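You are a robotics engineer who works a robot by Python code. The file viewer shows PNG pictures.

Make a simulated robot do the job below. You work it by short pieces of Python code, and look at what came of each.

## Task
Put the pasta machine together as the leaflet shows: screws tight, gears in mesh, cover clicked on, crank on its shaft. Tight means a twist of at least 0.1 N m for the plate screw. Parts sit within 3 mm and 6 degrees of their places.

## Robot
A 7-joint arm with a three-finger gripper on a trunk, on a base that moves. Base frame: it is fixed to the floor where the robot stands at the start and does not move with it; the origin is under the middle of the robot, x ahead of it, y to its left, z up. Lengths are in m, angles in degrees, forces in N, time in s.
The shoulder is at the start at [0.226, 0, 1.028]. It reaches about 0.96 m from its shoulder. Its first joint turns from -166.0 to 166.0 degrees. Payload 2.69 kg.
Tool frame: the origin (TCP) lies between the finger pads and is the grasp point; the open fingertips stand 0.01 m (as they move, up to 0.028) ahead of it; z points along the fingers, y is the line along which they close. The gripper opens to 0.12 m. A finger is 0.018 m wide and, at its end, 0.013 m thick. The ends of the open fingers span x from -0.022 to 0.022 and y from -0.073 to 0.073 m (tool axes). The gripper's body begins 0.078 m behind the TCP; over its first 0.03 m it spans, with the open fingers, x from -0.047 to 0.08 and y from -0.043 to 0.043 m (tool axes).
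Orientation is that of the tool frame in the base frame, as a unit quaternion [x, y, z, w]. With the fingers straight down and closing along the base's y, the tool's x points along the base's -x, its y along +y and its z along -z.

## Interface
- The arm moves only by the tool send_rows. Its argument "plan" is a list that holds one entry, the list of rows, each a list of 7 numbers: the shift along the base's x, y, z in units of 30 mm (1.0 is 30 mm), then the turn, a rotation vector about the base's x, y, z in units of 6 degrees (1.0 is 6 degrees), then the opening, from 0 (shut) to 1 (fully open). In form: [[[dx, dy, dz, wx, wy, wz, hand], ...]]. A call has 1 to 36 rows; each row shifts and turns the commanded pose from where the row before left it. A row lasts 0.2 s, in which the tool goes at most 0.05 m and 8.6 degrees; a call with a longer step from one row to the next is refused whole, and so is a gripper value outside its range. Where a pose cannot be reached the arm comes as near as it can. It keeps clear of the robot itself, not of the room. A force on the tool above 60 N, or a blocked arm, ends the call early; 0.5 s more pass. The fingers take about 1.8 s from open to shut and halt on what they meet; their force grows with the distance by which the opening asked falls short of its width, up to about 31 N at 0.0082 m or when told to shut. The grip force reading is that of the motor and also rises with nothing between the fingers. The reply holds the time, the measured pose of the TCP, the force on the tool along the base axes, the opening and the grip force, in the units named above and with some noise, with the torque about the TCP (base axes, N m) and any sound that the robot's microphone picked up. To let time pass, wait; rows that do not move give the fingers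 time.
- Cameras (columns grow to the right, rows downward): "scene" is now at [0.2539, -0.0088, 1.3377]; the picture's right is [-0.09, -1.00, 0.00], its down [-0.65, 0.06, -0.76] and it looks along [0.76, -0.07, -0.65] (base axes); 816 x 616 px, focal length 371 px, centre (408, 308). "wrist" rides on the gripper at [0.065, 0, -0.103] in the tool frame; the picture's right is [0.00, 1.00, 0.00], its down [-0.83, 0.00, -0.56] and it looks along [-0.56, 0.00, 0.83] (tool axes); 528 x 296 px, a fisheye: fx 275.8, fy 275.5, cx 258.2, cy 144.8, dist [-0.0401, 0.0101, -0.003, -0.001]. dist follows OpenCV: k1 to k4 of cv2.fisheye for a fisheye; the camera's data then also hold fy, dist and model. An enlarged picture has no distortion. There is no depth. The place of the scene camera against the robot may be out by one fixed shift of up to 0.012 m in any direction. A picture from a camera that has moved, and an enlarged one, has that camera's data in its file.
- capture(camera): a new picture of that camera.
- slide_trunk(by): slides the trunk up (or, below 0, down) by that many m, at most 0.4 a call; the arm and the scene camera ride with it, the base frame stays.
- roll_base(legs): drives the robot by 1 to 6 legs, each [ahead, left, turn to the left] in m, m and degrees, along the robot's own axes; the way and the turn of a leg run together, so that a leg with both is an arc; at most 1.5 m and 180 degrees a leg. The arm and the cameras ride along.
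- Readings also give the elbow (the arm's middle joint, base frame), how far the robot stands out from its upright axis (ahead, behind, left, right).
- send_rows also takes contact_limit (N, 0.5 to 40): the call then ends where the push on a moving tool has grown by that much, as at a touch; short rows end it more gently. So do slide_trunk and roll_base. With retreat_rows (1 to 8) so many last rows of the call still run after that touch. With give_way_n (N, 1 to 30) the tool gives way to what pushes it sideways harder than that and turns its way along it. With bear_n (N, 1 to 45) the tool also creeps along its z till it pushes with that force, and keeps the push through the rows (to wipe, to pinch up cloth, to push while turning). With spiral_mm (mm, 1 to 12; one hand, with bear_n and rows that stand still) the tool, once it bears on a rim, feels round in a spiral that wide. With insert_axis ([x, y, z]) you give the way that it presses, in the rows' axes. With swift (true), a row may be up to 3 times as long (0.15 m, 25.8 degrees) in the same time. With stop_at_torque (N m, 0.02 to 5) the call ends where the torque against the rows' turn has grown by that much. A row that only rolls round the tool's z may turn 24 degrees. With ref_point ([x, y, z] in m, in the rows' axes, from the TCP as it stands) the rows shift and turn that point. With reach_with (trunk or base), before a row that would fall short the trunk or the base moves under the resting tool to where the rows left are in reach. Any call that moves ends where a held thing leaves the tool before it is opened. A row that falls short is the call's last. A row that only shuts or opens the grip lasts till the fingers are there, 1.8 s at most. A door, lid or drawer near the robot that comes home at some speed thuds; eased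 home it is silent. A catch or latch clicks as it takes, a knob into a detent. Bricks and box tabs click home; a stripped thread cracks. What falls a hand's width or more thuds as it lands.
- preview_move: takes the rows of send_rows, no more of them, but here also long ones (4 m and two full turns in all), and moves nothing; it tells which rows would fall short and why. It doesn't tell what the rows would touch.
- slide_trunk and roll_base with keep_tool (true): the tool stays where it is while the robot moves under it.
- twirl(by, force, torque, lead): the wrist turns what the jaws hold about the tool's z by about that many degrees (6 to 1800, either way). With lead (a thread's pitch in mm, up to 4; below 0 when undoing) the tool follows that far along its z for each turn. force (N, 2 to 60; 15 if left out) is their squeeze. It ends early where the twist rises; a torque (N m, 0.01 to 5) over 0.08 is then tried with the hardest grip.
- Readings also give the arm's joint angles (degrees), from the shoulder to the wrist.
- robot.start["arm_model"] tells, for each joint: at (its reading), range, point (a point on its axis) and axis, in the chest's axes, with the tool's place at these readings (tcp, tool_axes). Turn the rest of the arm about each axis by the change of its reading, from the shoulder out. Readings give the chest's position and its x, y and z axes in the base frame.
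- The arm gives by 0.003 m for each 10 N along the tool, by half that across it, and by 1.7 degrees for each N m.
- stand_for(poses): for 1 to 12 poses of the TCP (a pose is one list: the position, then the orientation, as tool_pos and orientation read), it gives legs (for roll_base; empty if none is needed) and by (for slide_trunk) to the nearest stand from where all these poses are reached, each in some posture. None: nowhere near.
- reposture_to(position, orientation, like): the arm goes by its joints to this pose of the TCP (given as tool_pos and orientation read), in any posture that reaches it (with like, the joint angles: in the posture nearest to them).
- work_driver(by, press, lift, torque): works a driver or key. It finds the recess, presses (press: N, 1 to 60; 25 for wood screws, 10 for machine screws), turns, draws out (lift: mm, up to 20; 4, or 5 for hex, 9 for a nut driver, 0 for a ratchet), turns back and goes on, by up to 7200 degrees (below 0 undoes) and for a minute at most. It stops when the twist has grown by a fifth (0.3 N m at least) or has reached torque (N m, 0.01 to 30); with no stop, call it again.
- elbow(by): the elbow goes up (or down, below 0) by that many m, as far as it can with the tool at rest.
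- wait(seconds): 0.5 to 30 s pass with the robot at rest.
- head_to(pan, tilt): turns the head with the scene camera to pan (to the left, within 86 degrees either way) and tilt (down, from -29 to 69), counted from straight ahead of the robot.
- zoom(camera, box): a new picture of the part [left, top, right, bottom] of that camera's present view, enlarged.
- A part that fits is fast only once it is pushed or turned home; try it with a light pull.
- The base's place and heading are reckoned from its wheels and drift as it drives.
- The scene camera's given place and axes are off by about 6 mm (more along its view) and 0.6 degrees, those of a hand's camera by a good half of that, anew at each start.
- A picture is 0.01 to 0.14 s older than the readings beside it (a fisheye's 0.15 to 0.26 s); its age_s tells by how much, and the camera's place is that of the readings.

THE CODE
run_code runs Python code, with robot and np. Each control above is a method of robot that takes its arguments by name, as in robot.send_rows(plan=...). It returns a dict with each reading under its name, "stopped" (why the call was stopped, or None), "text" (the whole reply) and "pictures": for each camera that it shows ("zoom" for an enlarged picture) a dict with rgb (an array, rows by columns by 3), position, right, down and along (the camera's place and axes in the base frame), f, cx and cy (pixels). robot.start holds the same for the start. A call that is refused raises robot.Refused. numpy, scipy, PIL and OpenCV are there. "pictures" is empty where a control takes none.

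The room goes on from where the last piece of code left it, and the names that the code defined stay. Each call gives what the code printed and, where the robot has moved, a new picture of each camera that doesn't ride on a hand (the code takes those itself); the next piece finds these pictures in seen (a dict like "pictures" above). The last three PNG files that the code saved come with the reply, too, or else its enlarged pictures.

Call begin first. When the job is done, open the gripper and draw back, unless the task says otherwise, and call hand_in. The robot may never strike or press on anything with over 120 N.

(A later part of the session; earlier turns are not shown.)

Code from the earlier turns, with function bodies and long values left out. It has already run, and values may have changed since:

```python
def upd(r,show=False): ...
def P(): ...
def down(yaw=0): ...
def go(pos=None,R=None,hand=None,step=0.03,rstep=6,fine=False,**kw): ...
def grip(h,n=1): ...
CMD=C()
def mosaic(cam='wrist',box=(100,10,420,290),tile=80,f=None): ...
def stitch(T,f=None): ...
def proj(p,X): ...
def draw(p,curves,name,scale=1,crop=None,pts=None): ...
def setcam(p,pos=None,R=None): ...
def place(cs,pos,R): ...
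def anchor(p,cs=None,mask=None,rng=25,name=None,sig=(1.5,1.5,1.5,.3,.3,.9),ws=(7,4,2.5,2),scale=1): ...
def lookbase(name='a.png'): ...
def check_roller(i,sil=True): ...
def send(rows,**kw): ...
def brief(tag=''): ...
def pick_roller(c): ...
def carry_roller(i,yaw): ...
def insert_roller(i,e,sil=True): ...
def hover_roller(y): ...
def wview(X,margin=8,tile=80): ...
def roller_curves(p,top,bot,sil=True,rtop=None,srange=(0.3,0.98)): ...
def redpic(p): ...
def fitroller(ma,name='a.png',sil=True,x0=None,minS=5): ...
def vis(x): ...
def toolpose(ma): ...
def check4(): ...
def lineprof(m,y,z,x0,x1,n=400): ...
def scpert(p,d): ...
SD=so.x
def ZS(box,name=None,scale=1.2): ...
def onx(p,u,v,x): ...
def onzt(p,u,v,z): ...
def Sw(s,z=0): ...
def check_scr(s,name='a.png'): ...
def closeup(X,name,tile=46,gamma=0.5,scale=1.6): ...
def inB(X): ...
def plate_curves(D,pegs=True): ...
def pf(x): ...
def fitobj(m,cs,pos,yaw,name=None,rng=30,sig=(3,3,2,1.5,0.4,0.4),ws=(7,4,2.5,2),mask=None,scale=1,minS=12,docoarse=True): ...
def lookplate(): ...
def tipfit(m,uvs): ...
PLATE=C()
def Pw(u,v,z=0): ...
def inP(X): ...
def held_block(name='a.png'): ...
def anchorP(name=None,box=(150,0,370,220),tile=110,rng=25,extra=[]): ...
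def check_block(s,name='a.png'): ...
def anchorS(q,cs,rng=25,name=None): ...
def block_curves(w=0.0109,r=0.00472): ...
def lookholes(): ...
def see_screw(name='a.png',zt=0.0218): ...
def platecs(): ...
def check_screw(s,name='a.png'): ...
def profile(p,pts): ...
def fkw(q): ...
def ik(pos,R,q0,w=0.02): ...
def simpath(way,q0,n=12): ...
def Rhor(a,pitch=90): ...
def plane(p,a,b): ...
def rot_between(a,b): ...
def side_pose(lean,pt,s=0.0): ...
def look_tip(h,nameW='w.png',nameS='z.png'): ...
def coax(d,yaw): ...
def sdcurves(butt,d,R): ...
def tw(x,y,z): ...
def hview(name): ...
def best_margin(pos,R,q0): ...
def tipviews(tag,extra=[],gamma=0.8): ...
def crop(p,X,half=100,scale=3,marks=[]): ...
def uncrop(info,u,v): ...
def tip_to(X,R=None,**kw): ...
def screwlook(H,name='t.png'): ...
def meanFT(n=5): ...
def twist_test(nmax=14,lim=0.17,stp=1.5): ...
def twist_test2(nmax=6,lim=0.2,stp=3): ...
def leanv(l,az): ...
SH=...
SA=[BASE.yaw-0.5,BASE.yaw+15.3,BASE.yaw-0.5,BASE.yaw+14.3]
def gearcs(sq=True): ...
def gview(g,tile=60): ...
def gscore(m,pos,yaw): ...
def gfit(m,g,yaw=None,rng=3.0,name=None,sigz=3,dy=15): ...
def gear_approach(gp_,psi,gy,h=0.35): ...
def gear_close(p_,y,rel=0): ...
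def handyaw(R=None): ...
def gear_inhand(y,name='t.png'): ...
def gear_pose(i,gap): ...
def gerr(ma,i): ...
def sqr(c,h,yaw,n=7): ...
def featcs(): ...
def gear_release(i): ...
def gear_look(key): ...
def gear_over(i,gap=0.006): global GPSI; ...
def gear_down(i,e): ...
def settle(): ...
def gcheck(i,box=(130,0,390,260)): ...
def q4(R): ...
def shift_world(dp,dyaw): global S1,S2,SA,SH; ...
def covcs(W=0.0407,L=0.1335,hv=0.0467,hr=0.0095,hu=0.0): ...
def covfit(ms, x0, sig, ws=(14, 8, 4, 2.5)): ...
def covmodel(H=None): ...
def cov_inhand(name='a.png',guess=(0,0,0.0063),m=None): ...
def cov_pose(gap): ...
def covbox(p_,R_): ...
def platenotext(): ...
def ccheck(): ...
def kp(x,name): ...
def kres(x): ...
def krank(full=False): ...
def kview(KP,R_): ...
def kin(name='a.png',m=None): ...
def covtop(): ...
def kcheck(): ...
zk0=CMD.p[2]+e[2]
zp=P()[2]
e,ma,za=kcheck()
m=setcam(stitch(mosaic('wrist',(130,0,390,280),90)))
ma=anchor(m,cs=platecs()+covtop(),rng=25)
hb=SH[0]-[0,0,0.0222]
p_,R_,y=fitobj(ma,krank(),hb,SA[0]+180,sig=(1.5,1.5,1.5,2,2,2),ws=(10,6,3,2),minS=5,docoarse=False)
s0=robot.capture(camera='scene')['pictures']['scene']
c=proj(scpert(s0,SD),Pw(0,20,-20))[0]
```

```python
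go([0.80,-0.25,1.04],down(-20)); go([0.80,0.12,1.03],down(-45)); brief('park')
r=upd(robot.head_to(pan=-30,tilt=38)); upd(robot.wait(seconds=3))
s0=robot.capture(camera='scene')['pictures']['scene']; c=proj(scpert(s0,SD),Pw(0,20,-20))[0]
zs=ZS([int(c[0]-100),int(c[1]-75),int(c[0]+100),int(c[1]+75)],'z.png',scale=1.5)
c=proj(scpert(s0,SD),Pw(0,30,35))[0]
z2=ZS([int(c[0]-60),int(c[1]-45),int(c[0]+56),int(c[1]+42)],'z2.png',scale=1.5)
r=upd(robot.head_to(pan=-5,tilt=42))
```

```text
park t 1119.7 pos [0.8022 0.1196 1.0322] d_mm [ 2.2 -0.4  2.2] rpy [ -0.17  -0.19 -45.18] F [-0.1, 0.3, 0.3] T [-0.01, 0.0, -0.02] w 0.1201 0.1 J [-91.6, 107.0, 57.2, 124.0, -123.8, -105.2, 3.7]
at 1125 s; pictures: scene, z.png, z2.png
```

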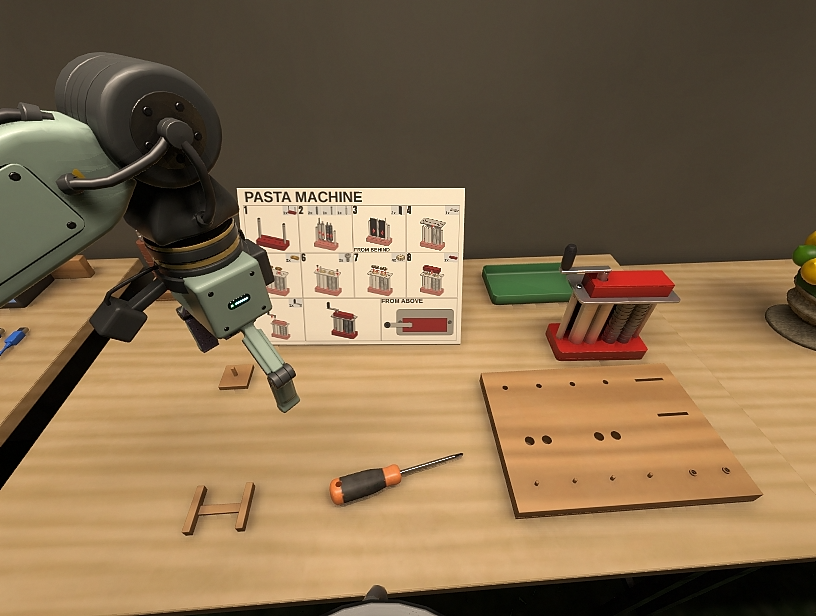

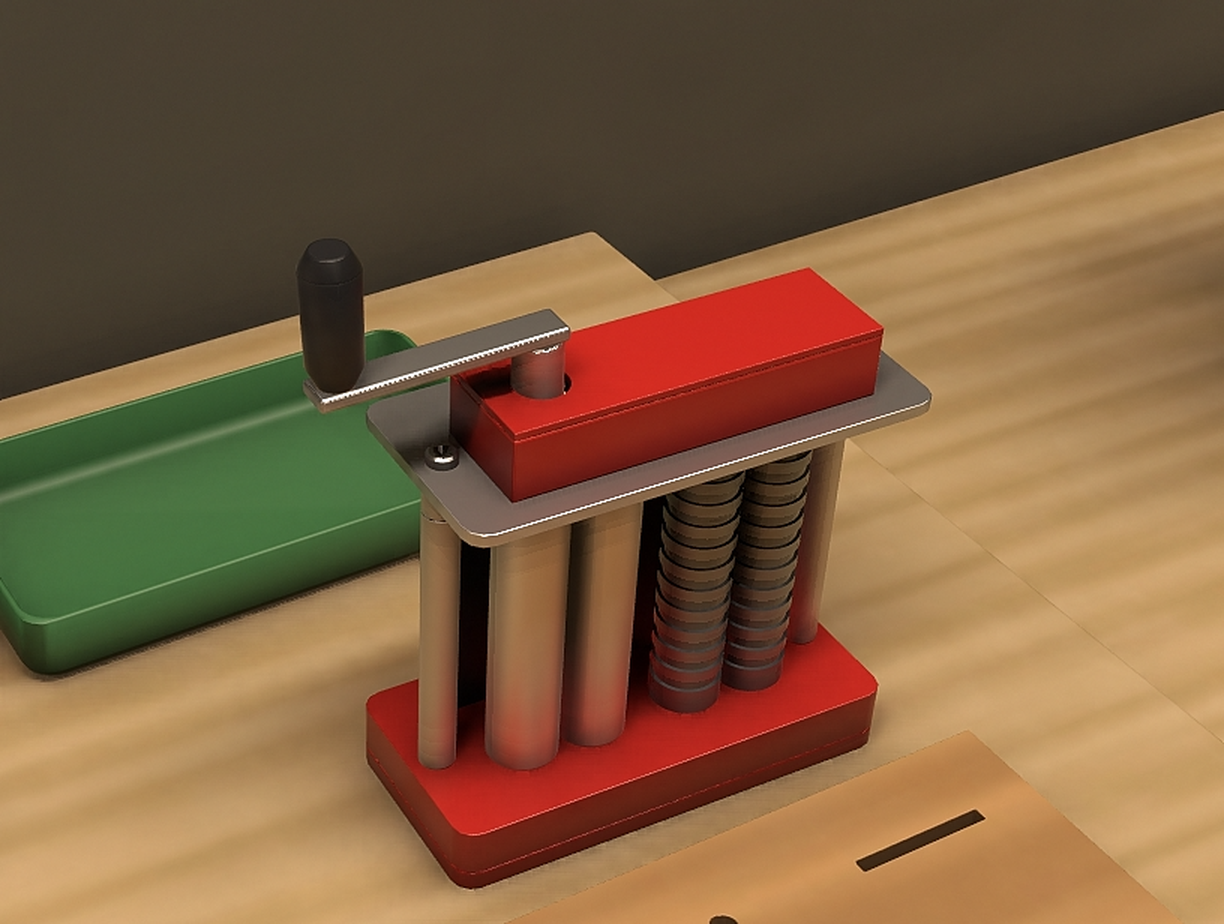

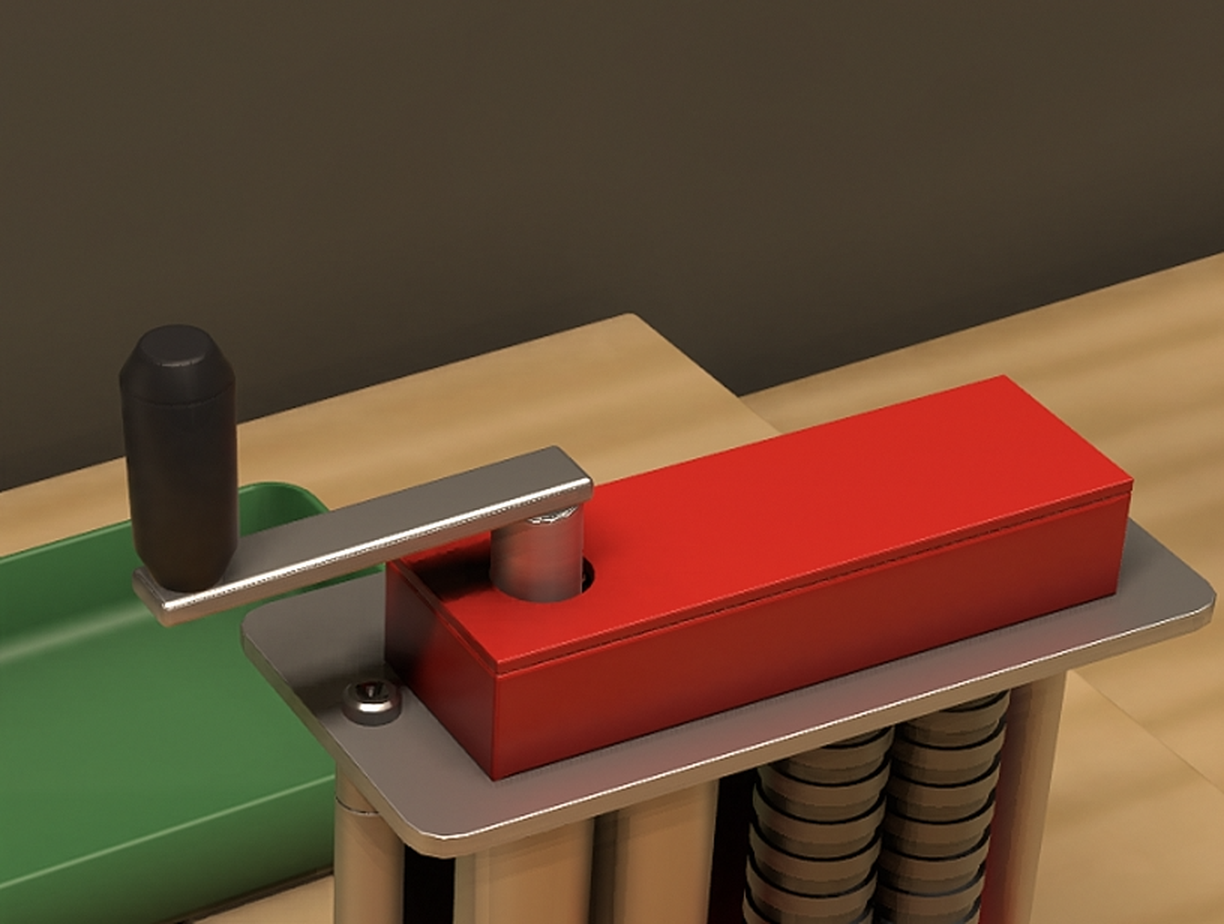

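Request:
hand_in()

```text
Handed in.
```

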